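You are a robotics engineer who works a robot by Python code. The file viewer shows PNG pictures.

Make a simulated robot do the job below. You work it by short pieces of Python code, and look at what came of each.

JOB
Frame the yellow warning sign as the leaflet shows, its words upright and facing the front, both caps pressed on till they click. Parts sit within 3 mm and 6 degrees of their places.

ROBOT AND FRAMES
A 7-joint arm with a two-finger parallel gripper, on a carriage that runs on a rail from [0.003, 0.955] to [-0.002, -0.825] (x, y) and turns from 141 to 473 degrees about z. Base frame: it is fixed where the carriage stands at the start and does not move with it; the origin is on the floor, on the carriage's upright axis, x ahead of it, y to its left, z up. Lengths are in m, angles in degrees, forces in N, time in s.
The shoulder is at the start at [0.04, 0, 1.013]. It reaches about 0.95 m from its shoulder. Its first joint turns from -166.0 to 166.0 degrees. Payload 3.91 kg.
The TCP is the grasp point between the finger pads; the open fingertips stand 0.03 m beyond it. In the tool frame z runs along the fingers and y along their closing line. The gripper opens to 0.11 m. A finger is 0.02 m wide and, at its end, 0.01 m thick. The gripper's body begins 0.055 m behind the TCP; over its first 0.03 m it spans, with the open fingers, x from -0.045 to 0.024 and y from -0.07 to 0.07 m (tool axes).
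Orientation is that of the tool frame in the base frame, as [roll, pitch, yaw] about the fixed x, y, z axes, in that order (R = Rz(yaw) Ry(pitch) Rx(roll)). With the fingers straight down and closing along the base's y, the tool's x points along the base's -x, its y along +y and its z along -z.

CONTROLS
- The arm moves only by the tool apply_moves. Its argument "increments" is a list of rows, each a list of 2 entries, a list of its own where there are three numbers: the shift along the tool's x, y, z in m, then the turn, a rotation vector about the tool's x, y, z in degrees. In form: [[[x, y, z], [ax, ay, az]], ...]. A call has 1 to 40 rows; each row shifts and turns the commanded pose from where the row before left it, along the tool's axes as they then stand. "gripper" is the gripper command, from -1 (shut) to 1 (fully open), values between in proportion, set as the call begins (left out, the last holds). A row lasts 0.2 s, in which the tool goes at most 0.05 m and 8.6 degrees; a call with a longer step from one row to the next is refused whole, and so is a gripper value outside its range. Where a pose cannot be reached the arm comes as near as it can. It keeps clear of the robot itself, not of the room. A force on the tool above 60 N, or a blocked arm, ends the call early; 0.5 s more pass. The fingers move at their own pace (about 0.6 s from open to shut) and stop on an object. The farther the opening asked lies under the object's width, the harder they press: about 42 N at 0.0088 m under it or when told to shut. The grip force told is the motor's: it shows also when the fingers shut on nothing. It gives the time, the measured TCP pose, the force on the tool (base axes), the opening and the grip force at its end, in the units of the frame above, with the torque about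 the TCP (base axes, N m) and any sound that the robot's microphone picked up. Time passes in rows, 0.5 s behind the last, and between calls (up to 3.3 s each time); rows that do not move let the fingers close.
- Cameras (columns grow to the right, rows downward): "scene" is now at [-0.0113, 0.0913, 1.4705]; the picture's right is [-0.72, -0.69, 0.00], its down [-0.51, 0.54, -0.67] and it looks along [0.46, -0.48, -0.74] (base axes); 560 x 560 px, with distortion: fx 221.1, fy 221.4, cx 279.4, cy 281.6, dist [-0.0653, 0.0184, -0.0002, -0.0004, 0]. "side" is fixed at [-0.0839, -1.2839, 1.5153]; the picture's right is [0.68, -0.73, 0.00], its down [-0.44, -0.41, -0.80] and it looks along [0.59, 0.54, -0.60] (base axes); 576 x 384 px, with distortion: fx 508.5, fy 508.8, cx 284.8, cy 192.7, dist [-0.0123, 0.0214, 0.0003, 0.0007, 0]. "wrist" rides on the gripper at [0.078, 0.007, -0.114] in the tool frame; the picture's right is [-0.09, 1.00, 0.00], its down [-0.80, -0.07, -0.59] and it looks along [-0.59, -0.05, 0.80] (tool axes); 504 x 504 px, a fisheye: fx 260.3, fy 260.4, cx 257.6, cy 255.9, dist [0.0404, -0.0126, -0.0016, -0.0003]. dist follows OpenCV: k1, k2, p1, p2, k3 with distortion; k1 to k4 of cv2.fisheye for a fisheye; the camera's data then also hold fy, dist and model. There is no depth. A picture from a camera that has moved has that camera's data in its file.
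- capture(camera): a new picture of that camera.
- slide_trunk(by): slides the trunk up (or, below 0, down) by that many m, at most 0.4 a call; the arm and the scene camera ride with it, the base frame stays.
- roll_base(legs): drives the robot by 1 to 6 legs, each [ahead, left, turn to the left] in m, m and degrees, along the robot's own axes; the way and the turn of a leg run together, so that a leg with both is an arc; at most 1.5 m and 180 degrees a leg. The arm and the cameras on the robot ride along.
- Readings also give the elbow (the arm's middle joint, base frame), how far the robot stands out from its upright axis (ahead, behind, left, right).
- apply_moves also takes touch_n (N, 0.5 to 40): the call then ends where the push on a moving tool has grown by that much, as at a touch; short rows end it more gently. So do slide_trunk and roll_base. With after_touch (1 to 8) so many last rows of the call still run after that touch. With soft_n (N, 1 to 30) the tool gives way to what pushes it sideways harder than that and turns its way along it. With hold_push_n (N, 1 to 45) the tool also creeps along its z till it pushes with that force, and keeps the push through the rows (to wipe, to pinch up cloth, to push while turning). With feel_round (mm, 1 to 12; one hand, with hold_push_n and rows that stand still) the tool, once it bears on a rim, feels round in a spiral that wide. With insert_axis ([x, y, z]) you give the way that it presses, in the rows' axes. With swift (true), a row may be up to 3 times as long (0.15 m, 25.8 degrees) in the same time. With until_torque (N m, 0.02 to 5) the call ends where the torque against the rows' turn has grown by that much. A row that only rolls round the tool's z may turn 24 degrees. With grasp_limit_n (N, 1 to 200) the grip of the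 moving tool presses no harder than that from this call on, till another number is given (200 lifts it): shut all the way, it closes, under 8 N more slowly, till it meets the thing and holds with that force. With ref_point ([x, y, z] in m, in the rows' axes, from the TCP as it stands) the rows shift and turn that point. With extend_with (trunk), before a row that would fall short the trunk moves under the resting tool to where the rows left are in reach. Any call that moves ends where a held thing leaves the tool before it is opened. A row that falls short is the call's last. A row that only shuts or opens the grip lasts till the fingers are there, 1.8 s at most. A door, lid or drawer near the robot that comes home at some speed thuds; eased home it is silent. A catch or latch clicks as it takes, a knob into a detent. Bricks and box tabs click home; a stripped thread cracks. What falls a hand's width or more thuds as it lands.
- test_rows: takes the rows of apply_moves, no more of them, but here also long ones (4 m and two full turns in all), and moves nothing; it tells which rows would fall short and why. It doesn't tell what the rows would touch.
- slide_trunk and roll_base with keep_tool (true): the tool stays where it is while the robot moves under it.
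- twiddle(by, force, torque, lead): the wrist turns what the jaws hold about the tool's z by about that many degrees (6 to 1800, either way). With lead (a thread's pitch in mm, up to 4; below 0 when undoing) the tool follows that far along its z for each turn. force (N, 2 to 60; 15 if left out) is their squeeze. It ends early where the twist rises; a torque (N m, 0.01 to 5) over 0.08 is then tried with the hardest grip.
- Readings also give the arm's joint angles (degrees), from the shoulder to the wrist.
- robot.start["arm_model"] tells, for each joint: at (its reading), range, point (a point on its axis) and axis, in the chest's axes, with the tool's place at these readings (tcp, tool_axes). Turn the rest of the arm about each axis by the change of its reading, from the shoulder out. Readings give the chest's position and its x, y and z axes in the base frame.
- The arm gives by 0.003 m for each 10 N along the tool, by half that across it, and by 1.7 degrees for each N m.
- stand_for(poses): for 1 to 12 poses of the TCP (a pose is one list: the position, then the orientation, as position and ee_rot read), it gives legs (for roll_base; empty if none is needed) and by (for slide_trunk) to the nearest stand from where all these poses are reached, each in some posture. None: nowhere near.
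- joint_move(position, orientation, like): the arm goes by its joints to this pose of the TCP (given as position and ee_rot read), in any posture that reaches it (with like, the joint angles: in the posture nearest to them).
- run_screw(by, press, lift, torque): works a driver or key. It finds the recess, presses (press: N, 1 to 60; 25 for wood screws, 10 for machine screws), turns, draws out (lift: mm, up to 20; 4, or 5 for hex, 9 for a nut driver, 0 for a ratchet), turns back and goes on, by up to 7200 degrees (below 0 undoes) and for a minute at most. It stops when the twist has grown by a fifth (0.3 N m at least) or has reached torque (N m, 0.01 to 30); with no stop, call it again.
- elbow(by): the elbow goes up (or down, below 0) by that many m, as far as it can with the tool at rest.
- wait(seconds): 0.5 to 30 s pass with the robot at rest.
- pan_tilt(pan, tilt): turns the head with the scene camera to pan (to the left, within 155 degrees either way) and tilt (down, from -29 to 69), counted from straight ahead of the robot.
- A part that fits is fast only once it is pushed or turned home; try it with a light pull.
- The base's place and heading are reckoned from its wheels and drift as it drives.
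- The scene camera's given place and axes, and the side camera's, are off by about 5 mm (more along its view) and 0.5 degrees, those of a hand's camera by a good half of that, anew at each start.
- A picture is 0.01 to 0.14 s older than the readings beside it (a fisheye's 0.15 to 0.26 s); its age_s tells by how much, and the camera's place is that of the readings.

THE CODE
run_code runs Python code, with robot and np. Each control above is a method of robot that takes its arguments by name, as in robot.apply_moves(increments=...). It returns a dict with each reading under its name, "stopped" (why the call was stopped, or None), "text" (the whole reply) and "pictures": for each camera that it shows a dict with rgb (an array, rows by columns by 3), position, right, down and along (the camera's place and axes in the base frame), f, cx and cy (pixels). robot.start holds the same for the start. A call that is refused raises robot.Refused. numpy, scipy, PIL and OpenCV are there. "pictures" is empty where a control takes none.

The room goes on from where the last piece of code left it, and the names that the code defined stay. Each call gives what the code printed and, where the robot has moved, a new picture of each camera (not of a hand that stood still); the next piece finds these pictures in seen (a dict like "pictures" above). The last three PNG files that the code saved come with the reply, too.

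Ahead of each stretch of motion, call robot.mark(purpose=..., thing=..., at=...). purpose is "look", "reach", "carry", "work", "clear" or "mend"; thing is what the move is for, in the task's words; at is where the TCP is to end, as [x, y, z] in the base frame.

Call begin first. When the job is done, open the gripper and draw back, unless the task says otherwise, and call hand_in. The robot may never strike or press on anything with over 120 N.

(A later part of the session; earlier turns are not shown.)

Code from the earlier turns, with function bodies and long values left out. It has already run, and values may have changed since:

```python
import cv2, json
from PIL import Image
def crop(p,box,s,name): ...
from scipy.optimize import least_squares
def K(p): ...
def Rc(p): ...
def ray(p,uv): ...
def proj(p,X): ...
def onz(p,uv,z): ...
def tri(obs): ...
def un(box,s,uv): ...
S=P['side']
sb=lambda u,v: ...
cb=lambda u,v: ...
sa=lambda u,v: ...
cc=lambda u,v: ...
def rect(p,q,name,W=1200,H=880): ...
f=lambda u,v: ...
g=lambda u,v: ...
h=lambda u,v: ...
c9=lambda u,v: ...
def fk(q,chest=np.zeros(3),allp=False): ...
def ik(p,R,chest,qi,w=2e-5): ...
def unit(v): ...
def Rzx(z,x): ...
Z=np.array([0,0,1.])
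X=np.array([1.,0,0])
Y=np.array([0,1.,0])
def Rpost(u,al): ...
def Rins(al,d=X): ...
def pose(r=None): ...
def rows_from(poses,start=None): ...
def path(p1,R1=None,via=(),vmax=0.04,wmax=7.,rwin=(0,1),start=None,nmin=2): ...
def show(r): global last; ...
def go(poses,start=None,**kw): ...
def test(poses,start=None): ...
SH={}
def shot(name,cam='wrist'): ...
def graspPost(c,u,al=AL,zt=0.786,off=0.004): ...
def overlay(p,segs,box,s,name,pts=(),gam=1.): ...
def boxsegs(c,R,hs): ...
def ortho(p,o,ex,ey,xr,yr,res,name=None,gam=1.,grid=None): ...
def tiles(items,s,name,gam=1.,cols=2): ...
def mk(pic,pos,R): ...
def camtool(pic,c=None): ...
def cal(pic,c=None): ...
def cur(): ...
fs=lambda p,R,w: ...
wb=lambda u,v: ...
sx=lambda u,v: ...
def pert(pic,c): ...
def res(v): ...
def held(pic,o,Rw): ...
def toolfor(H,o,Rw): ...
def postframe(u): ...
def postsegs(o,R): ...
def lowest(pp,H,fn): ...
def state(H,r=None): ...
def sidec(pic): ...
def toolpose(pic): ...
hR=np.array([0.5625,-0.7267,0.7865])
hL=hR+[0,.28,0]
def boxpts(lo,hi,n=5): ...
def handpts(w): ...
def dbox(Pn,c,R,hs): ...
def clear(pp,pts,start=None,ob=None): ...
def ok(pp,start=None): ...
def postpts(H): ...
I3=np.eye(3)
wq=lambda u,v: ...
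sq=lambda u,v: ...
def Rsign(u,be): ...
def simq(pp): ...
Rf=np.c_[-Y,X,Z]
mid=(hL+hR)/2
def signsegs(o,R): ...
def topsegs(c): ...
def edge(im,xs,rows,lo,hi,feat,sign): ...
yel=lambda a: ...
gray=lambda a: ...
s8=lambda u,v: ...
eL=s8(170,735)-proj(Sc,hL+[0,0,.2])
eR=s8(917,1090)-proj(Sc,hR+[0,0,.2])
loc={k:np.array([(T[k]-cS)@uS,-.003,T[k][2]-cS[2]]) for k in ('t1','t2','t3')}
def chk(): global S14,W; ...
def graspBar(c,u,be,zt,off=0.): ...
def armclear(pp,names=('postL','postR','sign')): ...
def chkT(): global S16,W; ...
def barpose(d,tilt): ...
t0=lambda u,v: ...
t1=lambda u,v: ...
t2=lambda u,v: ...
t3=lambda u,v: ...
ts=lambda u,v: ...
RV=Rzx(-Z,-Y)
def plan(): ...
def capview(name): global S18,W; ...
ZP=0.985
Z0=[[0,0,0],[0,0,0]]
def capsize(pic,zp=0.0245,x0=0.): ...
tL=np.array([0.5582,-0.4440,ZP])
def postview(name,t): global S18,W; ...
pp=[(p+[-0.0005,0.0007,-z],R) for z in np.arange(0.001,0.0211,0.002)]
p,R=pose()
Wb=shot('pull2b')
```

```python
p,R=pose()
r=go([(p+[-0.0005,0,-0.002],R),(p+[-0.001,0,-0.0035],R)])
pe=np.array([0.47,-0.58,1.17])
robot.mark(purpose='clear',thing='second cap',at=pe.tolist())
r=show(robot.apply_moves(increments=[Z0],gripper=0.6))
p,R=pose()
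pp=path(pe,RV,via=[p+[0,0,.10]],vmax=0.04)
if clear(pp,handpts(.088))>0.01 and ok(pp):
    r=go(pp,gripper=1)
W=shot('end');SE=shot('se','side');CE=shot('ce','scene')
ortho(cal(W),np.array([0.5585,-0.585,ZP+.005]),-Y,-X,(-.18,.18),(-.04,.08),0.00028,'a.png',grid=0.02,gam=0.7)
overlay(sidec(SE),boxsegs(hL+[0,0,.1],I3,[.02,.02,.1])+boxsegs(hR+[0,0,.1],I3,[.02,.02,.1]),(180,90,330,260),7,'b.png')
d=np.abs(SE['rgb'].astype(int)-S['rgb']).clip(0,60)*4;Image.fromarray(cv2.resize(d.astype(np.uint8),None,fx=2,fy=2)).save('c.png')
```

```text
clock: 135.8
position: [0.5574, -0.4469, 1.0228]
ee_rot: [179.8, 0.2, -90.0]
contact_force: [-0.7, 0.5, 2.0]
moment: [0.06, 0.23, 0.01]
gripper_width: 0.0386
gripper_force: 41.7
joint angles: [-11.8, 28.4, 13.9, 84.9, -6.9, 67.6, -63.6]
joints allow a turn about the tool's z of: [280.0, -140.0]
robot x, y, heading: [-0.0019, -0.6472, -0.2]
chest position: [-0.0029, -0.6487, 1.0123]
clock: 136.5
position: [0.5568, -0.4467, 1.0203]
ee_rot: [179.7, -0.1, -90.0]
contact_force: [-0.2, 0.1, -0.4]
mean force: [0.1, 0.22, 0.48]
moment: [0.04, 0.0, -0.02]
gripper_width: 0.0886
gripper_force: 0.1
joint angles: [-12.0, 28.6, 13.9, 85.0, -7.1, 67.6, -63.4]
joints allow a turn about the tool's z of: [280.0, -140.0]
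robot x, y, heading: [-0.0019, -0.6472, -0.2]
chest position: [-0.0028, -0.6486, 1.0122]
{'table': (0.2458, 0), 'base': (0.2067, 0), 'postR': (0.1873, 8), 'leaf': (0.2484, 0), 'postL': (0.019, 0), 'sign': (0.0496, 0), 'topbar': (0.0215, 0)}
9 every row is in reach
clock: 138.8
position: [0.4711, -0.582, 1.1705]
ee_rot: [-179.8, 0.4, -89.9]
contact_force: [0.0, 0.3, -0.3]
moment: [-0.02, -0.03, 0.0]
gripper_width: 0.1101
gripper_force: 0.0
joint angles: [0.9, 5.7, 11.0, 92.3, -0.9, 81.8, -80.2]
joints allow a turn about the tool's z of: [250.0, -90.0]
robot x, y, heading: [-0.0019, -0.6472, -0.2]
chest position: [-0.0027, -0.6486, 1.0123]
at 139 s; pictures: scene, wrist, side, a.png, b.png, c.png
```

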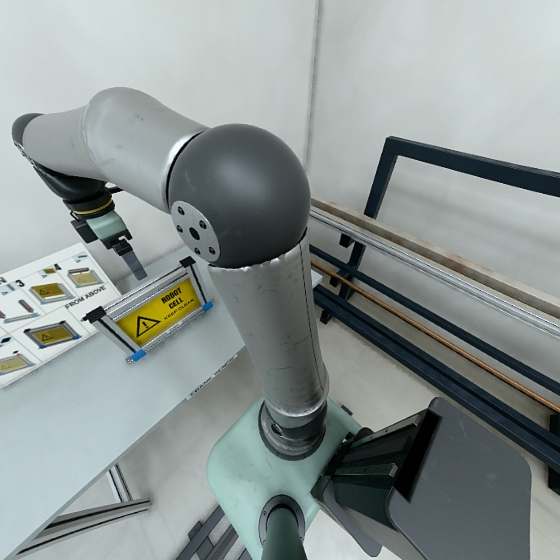

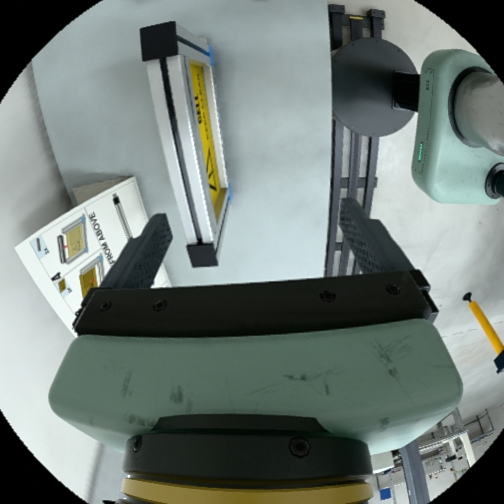

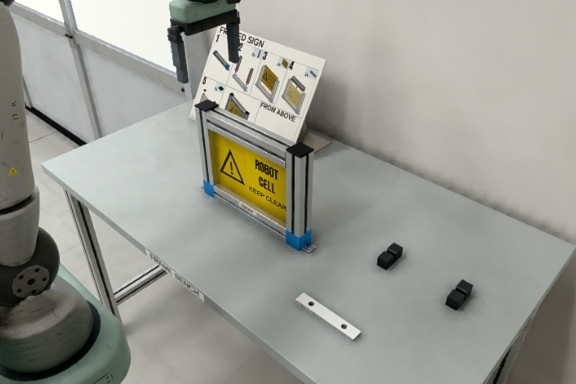

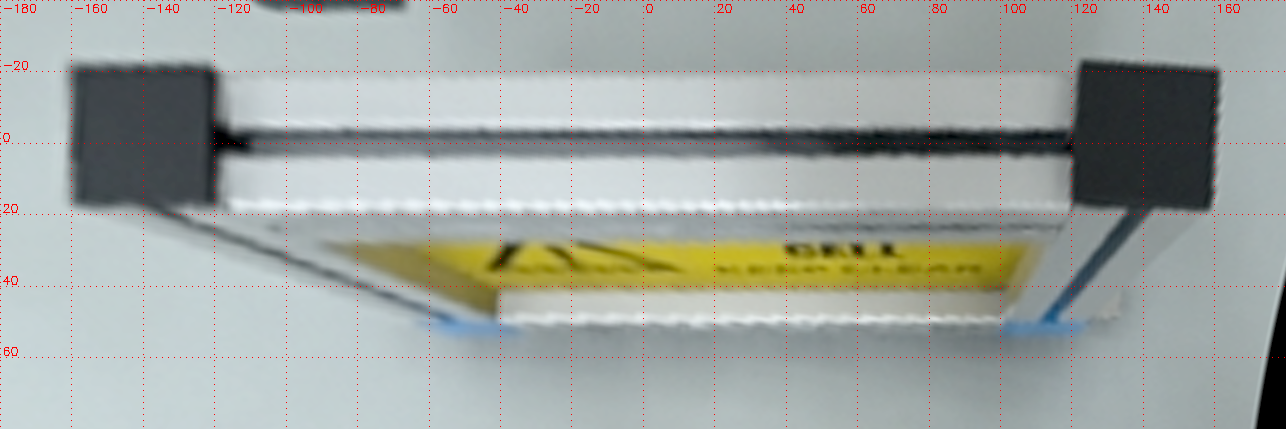

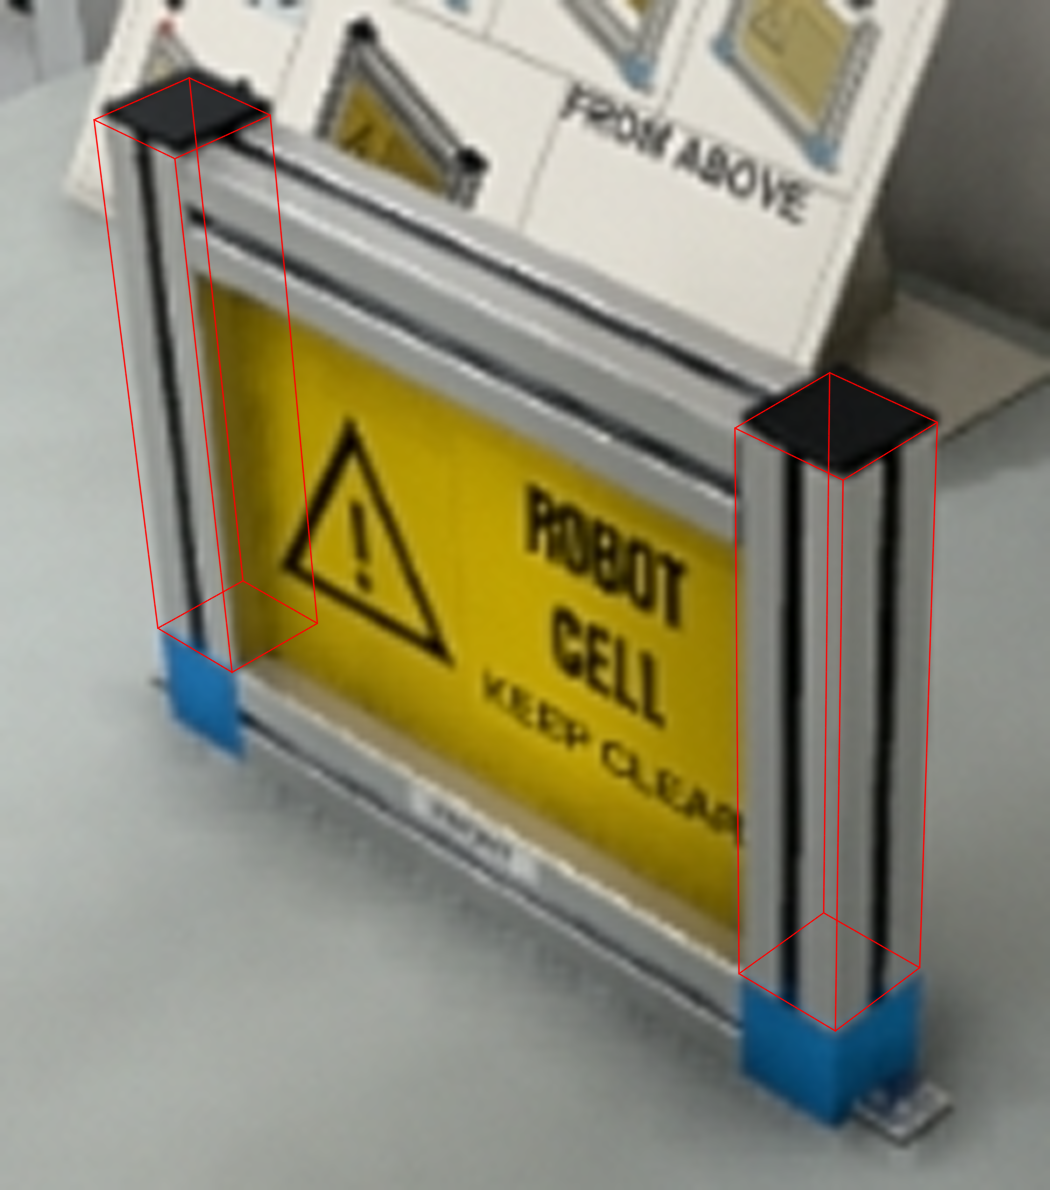

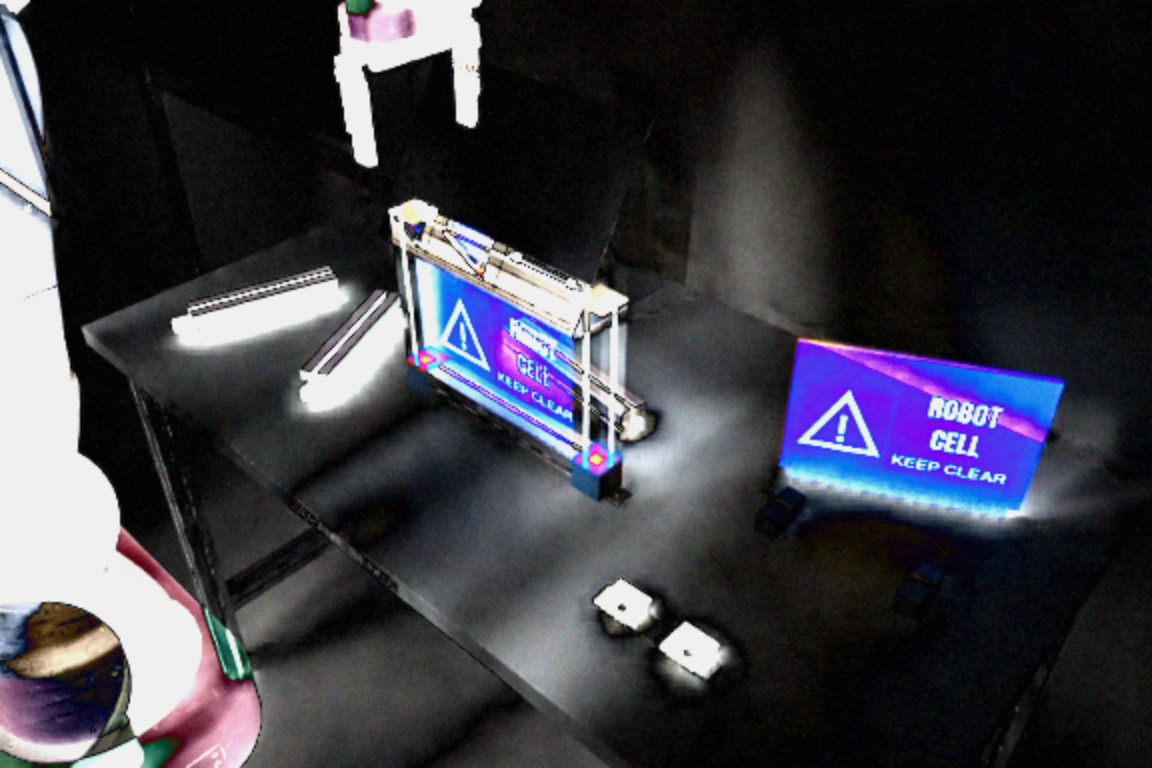

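```python
s7=lambda u,v:un((180,90),7,(u,v));Sc=sidec(SE)
obs=[(loc['t1'],s7(350,414)),(loc['t2'],s7(278,568)),(loc['t3'],s7(456,669))]
s=least_squares(lambda v:np.concatenate([proj(Sc,mid+[0,v[0],v[1]]+Rf@np.array(a))+(eL+eR)/2-b for a,b in obs]),[0,.17]);print('sign dy, top height over base',s.x,np.round(s.fun,1))
ortho(Sc,mid+[-.02,0,.2],-Y,-Z,(-.18,.2),(-.05,.25),0.00032,'a.png',grid=0.04)
tiles([(W,(132,12,192,72)),(W,(175,222,235,282)),(CE,(70,285,130,345)),(CE,(160,235,220,295))],9,'b.png',gam=0.6)
```

```text
sign dy, top height over base [-0.0011  0.1702] [-0.1 -0.1  0.2  0.1  0.  -0. ]
at 139 s; pictures: a.png, b.png
```

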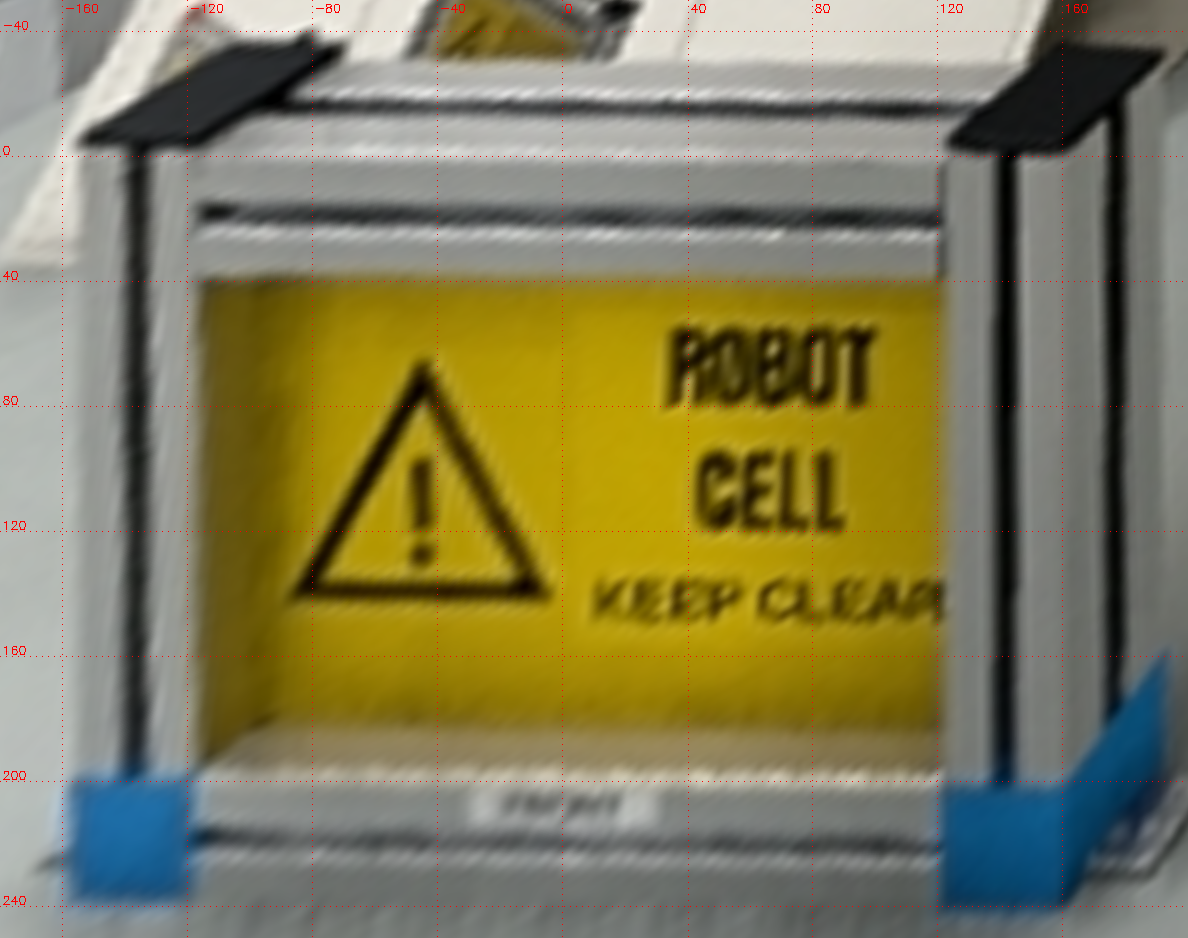

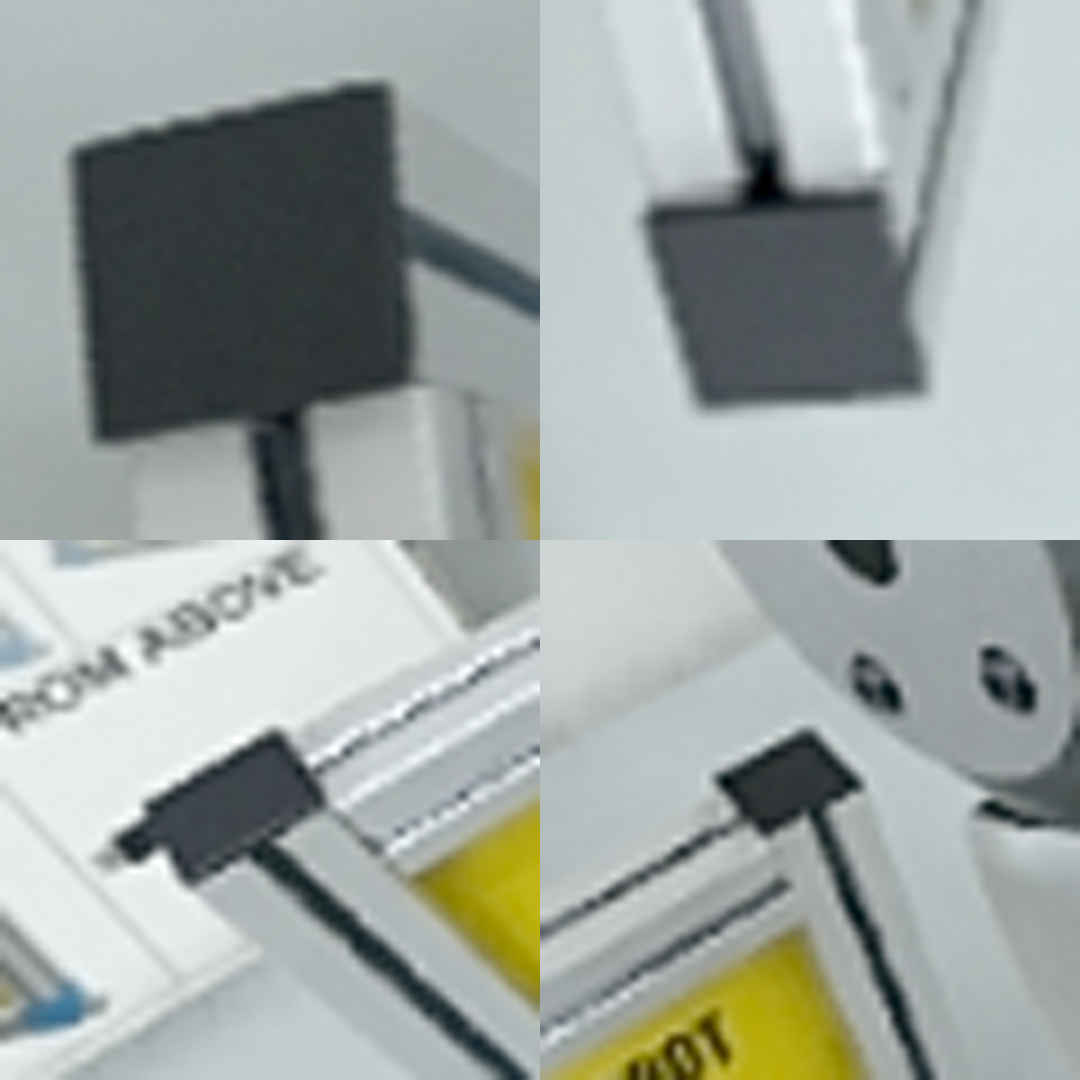

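Request:
hand_in()

```text
Handed in.
```

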